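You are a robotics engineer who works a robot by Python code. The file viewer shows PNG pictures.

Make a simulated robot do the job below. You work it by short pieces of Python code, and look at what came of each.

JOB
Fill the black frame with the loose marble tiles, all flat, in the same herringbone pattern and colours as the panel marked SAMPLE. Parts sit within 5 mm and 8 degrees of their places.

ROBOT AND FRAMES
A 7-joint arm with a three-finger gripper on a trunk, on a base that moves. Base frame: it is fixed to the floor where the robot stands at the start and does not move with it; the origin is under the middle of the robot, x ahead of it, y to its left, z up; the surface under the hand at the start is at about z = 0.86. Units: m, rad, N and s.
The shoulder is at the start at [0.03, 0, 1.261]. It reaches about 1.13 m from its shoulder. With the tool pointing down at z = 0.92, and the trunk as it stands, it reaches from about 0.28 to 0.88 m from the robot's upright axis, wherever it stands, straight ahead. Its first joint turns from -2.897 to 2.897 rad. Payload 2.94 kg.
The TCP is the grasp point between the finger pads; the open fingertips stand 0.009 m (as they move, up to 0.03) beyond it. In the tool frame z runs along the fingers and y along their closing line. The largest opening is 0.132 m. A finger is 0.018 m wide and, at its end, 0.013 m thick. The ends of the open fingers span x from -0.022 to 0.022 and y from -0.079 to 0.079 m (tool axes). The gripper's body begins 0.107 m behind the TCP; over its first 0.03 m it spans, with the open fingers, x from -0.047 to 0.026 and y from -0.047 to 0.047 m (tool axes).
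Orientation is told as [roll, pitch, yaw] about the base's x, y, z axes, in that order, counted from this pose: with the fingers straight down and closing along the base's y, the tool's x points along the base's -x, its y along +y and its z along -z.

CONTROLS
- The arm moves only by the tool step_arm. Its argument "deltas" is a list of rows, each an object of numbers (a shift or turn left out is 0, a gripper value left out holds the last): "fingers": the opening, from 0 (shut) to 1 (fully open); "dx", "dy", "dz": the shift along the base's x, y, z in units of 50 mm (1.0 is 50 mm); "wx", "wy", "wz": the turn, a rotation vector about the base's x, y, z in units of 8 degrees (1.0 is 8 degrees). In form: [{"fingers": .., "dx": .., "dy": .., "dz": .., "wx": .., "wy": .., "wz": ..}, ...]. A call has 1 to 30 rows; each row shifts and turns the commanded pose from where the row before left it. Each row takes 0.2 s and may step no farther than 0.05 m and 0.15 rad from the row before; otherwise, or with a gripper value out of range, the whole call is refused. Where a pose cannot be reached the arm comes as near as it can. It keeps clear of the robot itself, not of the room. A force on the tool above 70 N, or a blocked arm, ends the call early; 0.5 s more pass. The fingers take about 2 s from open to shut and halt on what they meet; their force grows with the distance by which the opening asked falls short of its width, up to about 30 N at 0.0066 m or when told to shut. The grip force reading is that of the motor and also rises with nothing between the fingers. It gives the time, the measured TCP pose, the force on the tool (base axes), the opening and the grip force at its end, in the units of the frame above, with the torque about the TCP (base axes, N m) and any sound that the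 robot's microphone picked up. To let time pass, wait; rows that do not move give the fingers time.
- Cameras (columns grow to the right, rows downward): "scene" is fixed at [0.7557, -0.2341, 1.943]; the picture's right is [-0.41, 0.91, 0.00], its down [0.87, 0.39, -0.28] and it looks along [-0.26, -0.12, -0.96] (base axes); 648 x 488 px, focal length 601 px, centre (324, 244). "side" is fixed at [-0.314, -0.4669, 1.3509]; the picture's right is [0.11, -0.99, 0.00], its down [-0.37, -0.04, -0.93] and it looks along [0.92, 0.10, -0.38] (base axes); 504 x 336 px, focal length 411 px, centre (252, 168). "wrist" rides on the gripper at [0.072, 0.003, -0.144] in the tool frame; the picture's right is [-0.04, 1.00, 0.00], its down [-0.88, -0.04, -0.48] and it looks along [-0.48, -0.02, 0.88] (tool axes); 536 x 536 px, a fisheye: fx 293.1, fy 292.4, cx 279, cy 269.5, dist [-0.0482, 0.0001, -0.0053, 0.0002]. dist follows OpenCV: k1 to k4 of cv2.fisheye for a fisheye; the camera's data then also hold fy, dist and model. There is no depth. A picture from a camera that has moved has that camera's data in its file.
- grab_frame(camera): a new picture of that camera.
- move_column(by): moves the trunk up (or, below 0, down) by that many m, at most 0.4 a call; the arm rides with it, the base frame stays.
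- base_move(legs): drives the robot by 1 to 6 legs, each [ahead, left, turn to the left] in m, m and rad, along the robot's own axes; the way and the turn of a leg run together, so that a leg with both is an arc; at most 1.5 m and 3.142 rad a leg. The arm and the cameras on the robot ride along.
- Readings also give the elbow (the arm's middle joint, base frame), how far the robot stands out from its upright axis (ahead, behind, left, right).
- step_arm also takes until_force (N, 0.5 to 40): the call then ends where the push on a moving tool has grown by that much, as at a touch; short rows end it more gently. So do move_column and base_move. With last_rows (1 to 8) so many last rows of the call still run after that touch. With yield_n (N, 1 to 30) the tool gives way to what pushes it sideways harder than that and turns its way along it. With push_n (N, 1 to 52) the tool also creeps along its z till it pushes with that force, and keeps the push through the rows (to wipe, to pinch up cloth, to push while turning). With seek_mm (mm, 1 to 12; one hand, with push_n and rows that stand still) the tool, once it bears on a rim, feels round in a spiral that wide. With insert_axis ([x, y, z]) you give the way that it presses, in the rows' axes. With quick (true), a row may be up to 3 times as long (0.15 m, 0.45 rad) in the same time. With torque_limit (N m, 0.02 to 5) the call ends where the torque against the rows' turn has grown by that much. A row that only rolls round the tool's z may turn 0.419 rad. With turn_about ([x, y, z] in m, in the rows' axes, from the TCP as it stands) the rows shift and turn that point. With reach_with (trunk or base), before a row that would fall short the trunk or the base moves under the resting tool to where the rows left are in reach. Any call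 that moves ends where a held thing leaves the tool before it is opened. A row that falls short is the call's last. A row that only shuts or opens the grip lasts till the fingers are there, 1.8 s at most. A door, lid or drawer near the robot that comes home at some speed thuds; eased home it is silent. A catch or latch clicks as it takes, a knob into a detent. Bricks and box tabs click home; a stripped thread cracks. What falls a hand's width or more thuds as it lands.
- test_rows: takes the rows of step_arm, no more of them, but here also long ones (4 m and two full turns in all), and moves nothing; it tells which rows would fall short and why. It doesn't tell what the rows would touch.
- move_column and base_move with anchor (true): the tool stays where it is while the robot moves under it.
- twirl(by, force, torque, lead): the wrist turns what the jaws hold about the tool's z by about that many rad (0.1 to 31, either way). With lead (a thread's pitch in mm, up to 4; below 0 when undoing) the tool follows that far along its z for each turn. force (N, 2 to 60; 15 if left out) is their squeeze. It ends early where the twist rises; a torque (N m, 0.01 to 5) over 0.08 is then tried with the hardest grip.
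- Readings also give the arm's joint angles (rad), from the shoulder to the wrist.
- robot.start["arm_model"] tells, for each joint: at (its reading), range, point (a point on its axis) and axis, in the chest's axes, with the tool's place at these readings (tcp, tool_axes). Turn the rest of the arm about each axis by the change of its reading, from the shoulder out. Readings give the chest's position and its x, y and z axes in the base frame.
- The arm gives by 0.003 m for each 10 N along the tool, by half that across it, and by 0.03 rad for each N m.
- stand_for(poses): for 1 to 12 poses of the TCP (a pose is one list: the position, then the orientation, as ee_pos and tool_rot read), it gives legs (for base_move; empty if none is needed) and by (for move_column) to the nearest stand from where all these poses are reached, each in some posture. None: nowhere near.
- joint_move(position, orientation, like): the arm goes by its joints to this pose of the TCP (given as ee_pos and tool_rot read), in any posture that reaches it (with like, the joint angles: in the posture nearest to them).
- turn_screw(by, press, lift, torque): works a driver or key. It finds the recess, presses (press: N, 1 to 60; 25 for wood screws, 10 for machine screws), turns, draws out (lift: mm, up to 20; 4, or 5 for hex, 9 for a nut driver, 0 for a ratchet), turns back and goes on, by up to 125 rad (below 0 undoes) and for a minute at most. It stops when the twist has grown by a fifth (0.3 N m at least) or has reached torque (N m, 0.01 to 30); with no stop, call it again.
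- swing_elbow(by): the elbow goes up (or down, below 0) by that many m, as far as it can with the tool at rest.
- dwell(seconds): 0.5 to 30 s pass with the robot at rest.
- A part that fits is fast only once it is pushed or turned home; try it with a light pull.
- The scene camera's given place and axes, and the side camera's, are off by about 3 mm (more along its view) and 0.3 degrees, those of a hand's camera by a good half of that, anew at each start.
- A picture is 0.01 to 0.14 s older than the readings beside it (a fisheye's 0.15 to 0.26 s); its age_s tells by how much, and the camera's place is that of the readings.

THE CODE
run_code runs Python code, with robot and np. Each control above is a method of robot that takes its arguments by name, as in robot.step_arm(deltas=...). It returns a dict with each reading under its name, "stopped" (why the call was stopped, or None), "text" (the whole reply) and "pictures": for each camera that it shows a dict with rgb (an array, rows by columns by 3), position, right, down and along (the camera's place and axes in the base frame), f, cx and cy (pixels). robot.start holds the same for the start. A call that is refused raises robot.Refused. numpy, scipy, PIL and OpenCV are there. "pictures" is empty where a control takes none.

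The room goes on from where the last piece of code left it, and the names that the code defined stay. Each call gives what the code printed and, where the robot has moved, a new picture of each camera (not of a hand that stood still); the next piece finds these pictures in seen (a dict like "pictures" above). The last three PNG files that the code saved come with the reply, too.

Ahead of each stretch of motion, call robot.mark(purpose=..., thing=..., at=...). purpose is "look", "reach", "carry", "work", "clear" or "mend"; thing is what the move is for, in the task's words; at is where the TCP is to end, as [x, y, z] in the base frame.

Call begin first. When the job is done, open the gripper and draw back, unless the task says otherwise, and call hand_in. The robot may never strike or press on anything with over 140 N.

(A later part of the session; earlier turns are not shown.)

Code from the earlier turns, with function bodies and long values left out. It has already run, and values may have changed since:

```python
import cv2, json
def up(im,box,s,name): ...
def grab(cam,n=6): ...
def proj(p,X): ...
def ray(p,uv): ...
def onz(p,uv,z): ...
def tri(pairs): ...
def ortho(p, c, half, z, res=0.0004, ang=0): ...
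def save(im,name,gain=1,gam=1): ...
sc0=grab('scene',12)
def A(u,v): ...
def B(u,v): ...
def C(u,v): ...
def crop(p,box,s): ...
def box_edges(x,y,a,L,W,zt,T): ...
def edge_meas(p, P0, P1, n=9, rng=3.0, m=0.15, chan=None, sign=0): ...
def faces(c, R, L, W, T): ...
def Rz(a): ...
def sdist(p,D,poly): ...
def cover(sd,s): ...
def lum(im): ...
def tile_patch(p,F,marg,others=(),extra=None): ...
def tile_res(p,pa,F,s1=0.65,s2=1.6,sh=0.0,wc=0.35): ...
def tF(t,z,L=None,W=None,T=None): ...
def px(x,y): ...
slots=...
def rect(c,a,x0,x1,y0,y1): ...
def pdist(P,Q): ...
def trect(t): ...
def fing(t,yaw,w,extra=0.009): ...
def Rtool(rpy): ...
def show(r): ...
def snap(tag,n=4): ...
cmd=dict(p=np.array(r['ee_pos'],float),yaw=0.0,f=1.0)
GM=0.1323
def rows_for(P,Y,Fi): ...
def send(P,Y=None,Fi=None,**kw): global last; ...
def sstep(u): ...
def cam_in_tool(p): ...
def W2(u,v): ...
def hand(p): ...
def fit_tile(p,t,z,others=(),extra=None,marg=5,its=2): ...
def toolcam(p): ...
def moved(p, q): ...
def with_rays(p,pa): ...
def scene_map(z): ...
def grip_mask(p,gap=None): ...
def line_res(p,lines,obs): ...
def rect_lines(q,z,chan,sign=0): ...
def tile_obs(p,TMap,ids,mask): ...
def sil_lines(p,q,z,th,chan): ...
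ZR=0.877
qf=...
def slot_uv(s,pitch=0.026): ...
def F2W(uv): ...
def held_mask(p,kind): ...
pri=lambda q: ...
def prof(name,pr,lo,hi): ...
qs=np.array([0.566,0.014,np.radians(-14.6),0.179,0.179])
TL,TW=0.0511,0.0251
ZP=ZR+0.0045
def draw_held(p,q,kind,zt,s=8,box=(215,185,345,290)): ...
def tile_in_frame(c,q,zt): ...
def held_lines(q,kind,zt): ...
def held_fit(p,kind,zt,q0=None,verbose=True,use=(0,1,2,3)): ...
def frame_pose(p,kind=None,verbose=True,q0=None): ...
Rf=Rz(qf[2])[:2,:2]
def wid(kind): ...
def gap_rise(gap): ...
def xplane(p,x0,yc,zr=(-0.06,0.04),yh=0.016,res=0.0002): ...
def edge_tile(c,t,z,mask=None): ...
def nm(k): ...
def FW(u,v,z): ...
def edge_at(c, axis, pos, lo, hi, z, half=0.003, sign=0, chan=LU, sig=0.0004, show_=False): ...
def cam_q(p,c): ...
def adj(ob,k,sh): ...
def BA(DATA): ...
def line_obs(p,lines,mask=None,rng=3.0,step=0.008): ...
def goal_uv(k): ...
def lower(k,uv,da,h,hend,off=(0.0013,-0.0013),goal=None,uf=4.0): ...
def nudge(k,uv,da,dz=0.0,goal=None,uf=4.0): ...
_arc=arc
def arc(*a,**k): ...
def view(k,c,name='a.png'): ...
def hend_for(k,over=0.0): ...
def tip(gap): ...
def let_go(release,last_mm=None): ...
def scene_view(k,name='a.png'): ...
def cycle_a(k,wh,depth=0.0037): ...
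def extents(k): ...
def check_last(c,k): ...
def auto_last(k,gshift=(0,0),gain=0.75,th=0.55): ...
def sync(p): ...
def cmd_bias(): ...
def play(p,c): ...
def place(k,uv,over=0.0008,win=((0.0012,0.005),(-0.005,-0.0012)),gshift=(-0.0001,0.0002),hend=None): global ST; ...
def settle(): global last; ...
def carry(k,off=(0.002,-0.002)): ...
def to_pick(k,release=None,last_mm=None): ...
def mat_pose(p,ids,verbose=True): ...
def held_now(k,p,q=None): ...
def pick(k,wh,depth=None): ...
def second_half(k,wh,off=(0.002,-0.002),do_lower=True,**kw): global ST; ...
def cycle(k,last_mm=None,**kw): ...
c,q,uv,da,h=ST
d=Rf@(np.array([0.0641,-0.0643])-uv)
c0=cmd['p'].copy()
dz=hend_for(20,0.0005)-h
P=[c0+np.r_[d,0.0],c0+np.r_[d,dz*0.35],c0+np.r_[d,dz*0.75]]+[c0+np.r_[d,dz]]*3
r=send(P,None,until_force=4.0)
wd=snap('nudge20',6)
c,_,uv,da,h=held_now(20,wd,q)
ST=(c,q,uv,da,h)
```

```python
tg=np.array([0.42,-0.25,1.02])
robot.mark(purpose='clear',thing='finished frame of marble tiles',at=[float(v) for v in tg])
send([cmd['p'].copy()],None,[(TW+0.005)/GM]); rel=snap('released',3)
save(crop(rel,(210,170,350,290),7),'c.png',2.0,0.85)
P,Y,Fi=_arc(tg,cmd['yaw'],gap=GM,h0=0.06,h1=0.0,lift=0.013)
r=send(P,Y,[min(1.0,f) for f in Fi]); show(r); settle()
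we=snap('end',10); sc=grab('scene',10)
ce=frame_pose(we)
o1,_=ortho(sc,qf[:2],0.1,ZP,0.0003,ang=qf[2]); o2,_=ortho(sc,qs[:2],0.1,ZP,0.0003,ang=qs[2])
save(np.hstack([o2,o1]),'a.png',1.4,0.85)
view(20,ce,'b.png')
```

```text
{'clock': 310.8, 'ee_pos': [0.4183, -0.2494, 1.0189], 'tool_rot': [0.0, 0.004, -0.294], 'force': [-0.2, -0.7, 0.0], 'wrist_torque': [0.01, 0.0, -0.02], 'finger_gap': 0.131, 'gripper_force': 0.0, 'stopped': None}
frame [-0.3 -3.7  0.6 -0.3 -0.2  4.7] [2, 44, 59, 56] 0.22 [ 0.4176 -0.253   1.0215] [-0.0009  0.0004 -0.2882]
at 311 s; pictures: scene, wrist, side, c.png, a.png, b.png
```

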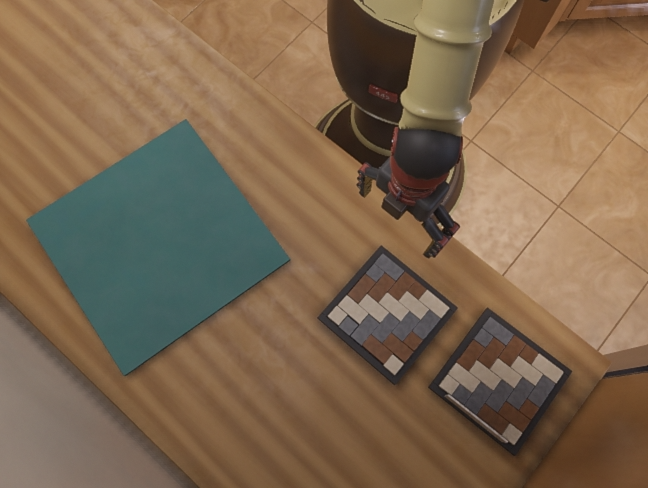

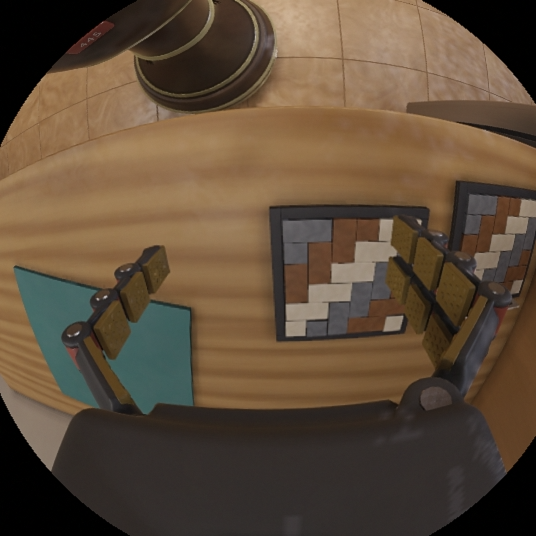

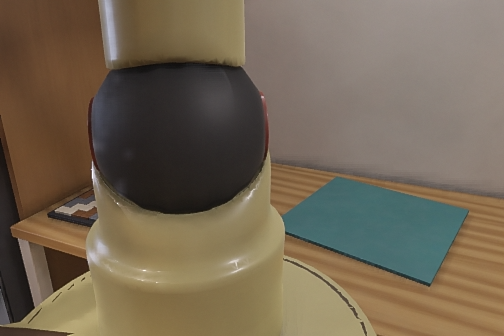

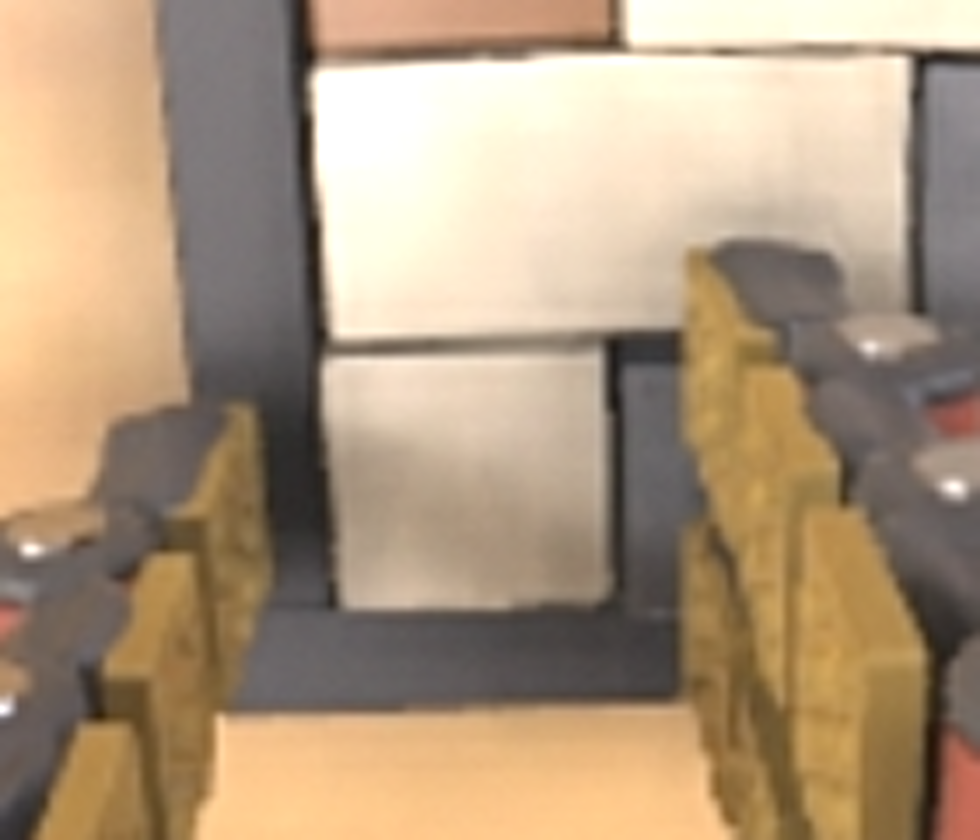

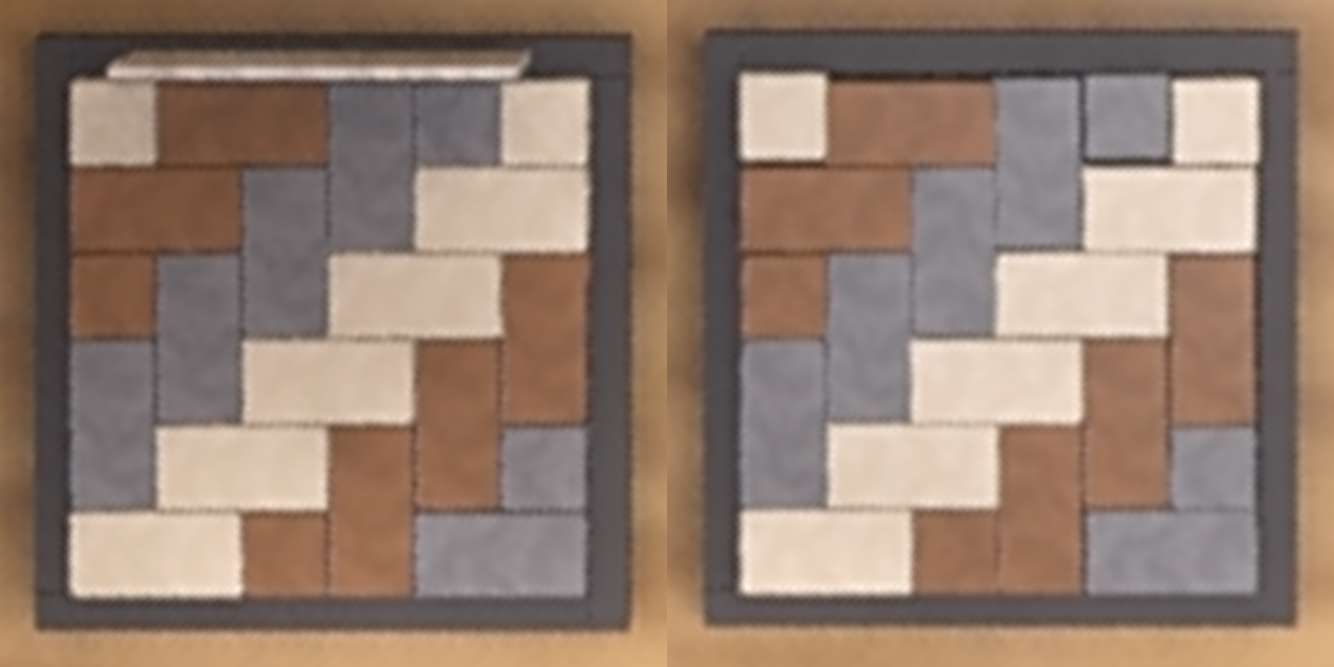

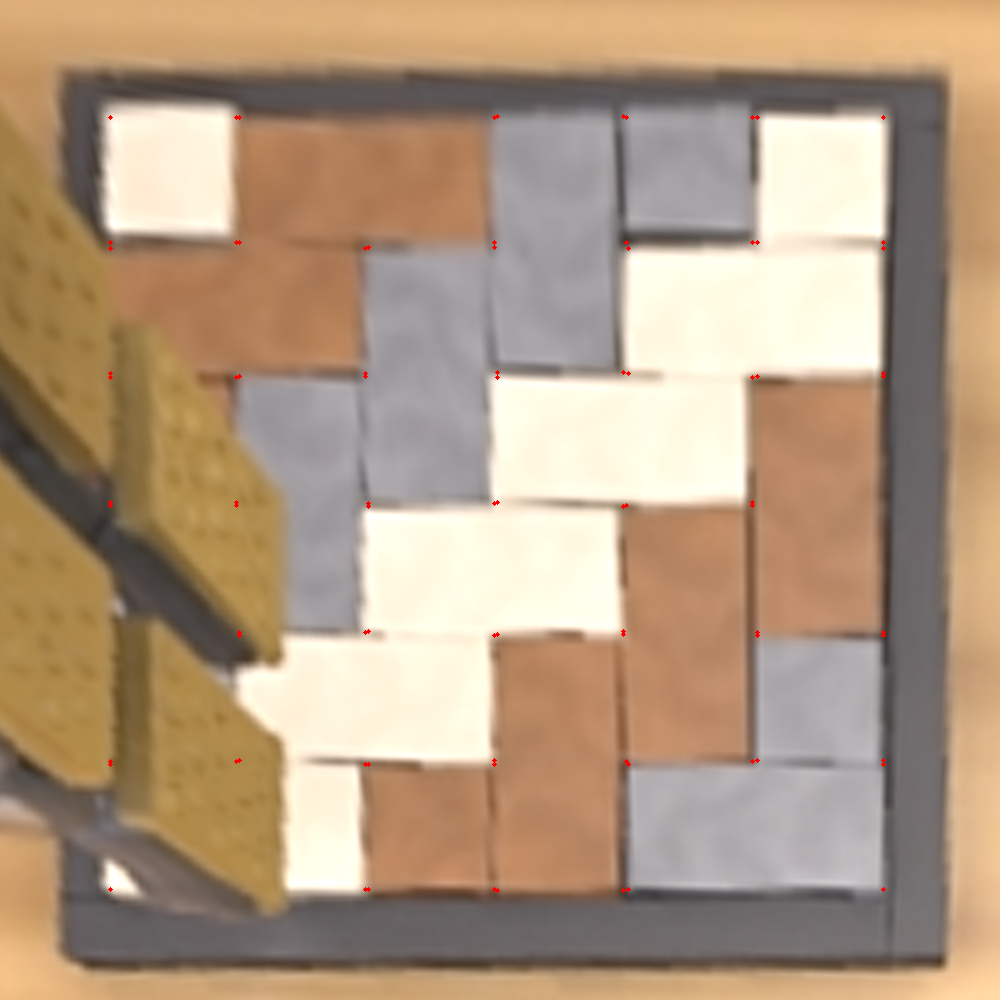

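```python
res_=0.0002
def tile_mask_fit(c,k):
    o,_=ortho(c,qf[:2],0.1,ZP,res_,ang=qf[2]); return o
oS=tile_mask_fit(sc,0); oW=tile_mask_fit(ce,0); oR,_=ortho(sc,qs[:2],0.1,ZP,res_,ang=qs[2])
def match(ref,im,k,m=14,rg=28):
    g_=slot_uv(slots[k]); hu,hv=extents(k)
    y0,y1=int(499.5-(g_[0]+hu)/res_)-m,int(499.5-(g_[0]-hu)/res_)+m; x0,x1=int(499.5-(g_[1]+hv)/res_)-m,int(499.5-(g_[1]-hv)/res_)+m
    mt=cv2.matchTemplate(im[y0-rg:y1+rg,x0-rg:x1+rg],ref[y0:y1,x0:x1],cv2.TM_CCOEFF_NORMED); j=np.unravel_index(mt.argmax(),mt.shape)
    return -(np.array(j)-rg)*res_*1e3,mt.max()
# the sample's grid centre in its own view, to align the two
cu=np.mean([match(oR,oR,k)[0] for k in range(21)],0)
for k in range(21):
    g_=slot_uv(slots[k]); hu,hv=extents(k)
    eu=[edge_at(sc,0,g_[0]+s*hu,g_[1]-.7*hv,g_[1]+.7*hv,ZP,half=0.0035)[0] for s in (1,-1)]
    ev=[edge_at(sc,1,g_[1]+s*hv,g_[0]-.7*hu,g_[0]+.7*hu,ZP,half=0.0035)[0] for s in (1,-1)]
    d=np.array([np.mean(eu),np.mean(ev)])-g_*1e3
    dw,sc_=match(oS,oW,k)
    print(k,slots[k],'off mm',np.round(d,1),round(float(np.hypot(*d)),1),'wrist vs scene',np.round(dw,1),round(float(sc_),2))
print('frame edges now',edge_at(sc,0,0.09,-0.06,0.06,ZR,sign=1),edge_at(sc0,0,0.09,-0.06,0.06,ZR,sign=1),edge_at(sc,1,-0.09,-0.06,0.06,ZR,sign=-1),edge_at(sc0,1,-0.09,-0.06,0.06,ZR,sign=-1))
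```

```text
0 ('W', 'H', 5, 0.5) off mm [-0.8  0.4] 0.9 wrist vs scene [-1.2  0.6] 0.33
1 ('G', 'V', 3.5, 0) off mm [-1.8 -0.2] 1.8 wrist vs scene [-5.2 -4.2] 0.36
2 ('B', 'S', 5, 2) off mm [-0.   0.4] 0.4 wrist vs scene [0.2 1.2] 0.96
3 ('W', 'H', 4, 1.5) off mm [-0.9  0.2] 0.9 wrist vs scene [-0.2  0.2] 0.75
4 ('B', 'V', 4.5, 3) off mm [-0.4  0.6] 0.7 wrist vs scene [0.4 0.6] 0.96
5 ('G', 'H', 5, 4.5) off mm [-1.   0.4] 1.0 wrist vs scene [0.4 0.4] 0.96
6 ('B', 'S', 2, 0) off mm [-2.8 -0.7] 2.8 wrist vs scene [ 0.8 -4.2] 0.52
7 ('G', 'V', 2.5, 1) off mm [-2.  -0.2] 2.0 wrist vs scene [0.2 0.2] 0.75
8 ('W', 'H', 3, 2.5) off mm [-1.5  1.1] 1.9 wrist vs scene [0.6 0.6] 0.96
9 ('B', 'V', 3.5, 4) off mm [-1.3  1.1] 1.7 wrist vs scene [0.2 0.6] 0.95
10 ('G', 'S', 4, 5) off mm [-1.2  1. ] 1.6 wrist vs scene [0.4 0.2] 0.96
11 ('B', 'H', 1, 0.5) off mm [-1.5 -0.2] 1.5 wrist vs scene [0.8 1. ] 0.84
12 ('G', 'V', 1.5, 2) off mm [-2.5  0.2] 2.5 wrist vs scene [1.  0.4] 0.95
13 ('W', 'H', 2, 3.5) off mm [-1.4  1.6] 2.1 wrist vs scene [0.4 0.6] 0.97
14 ('B', 'V', 2.5, 5) off mm [-2.1  2.1] 3.0 wrist vs scene [0.6 0.4] 0.97
15 ('W', 'S', 0, 0) off mm [0.  0.3] 0.3 wrist vs scene [1. 1.] 0.99
16 ('B', 'H', 0, 1.5) off mm [-2.9  0.5] 2.9 wrist vs scene [1.  0.8] 0.94
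17 ('G', 'V', 0.5, 3) off mm [-1.8  0.4] 1.8 wrist vs scene [0.8 0.4] 0.94
18 ('W', 'H', 1, 4.5) off mm [-2.   1.1] 2.2 wrist vs scene [0.8 0.4] 0.97
19 ('G', 'S', 0, 4) off mm [-1.5  1.2] 1.9 wrist vs scene [1.  0.4] 0.94
20 ('W', 'S', 0, 5) off mm [-1.2  0.2] 1.2 wrist vs scene [0.8 0.2] 0.98
frame edges now (np.float64(91.0), 16.7) (np.float64(91.0), 16.4) (np.float64(-89.8), -18.6) (np.float64(-89.8), -18.1)
at 311 s; pictures: none, as the robot has not moved
```

Request:
hand_in()

```text
Handed in.
```

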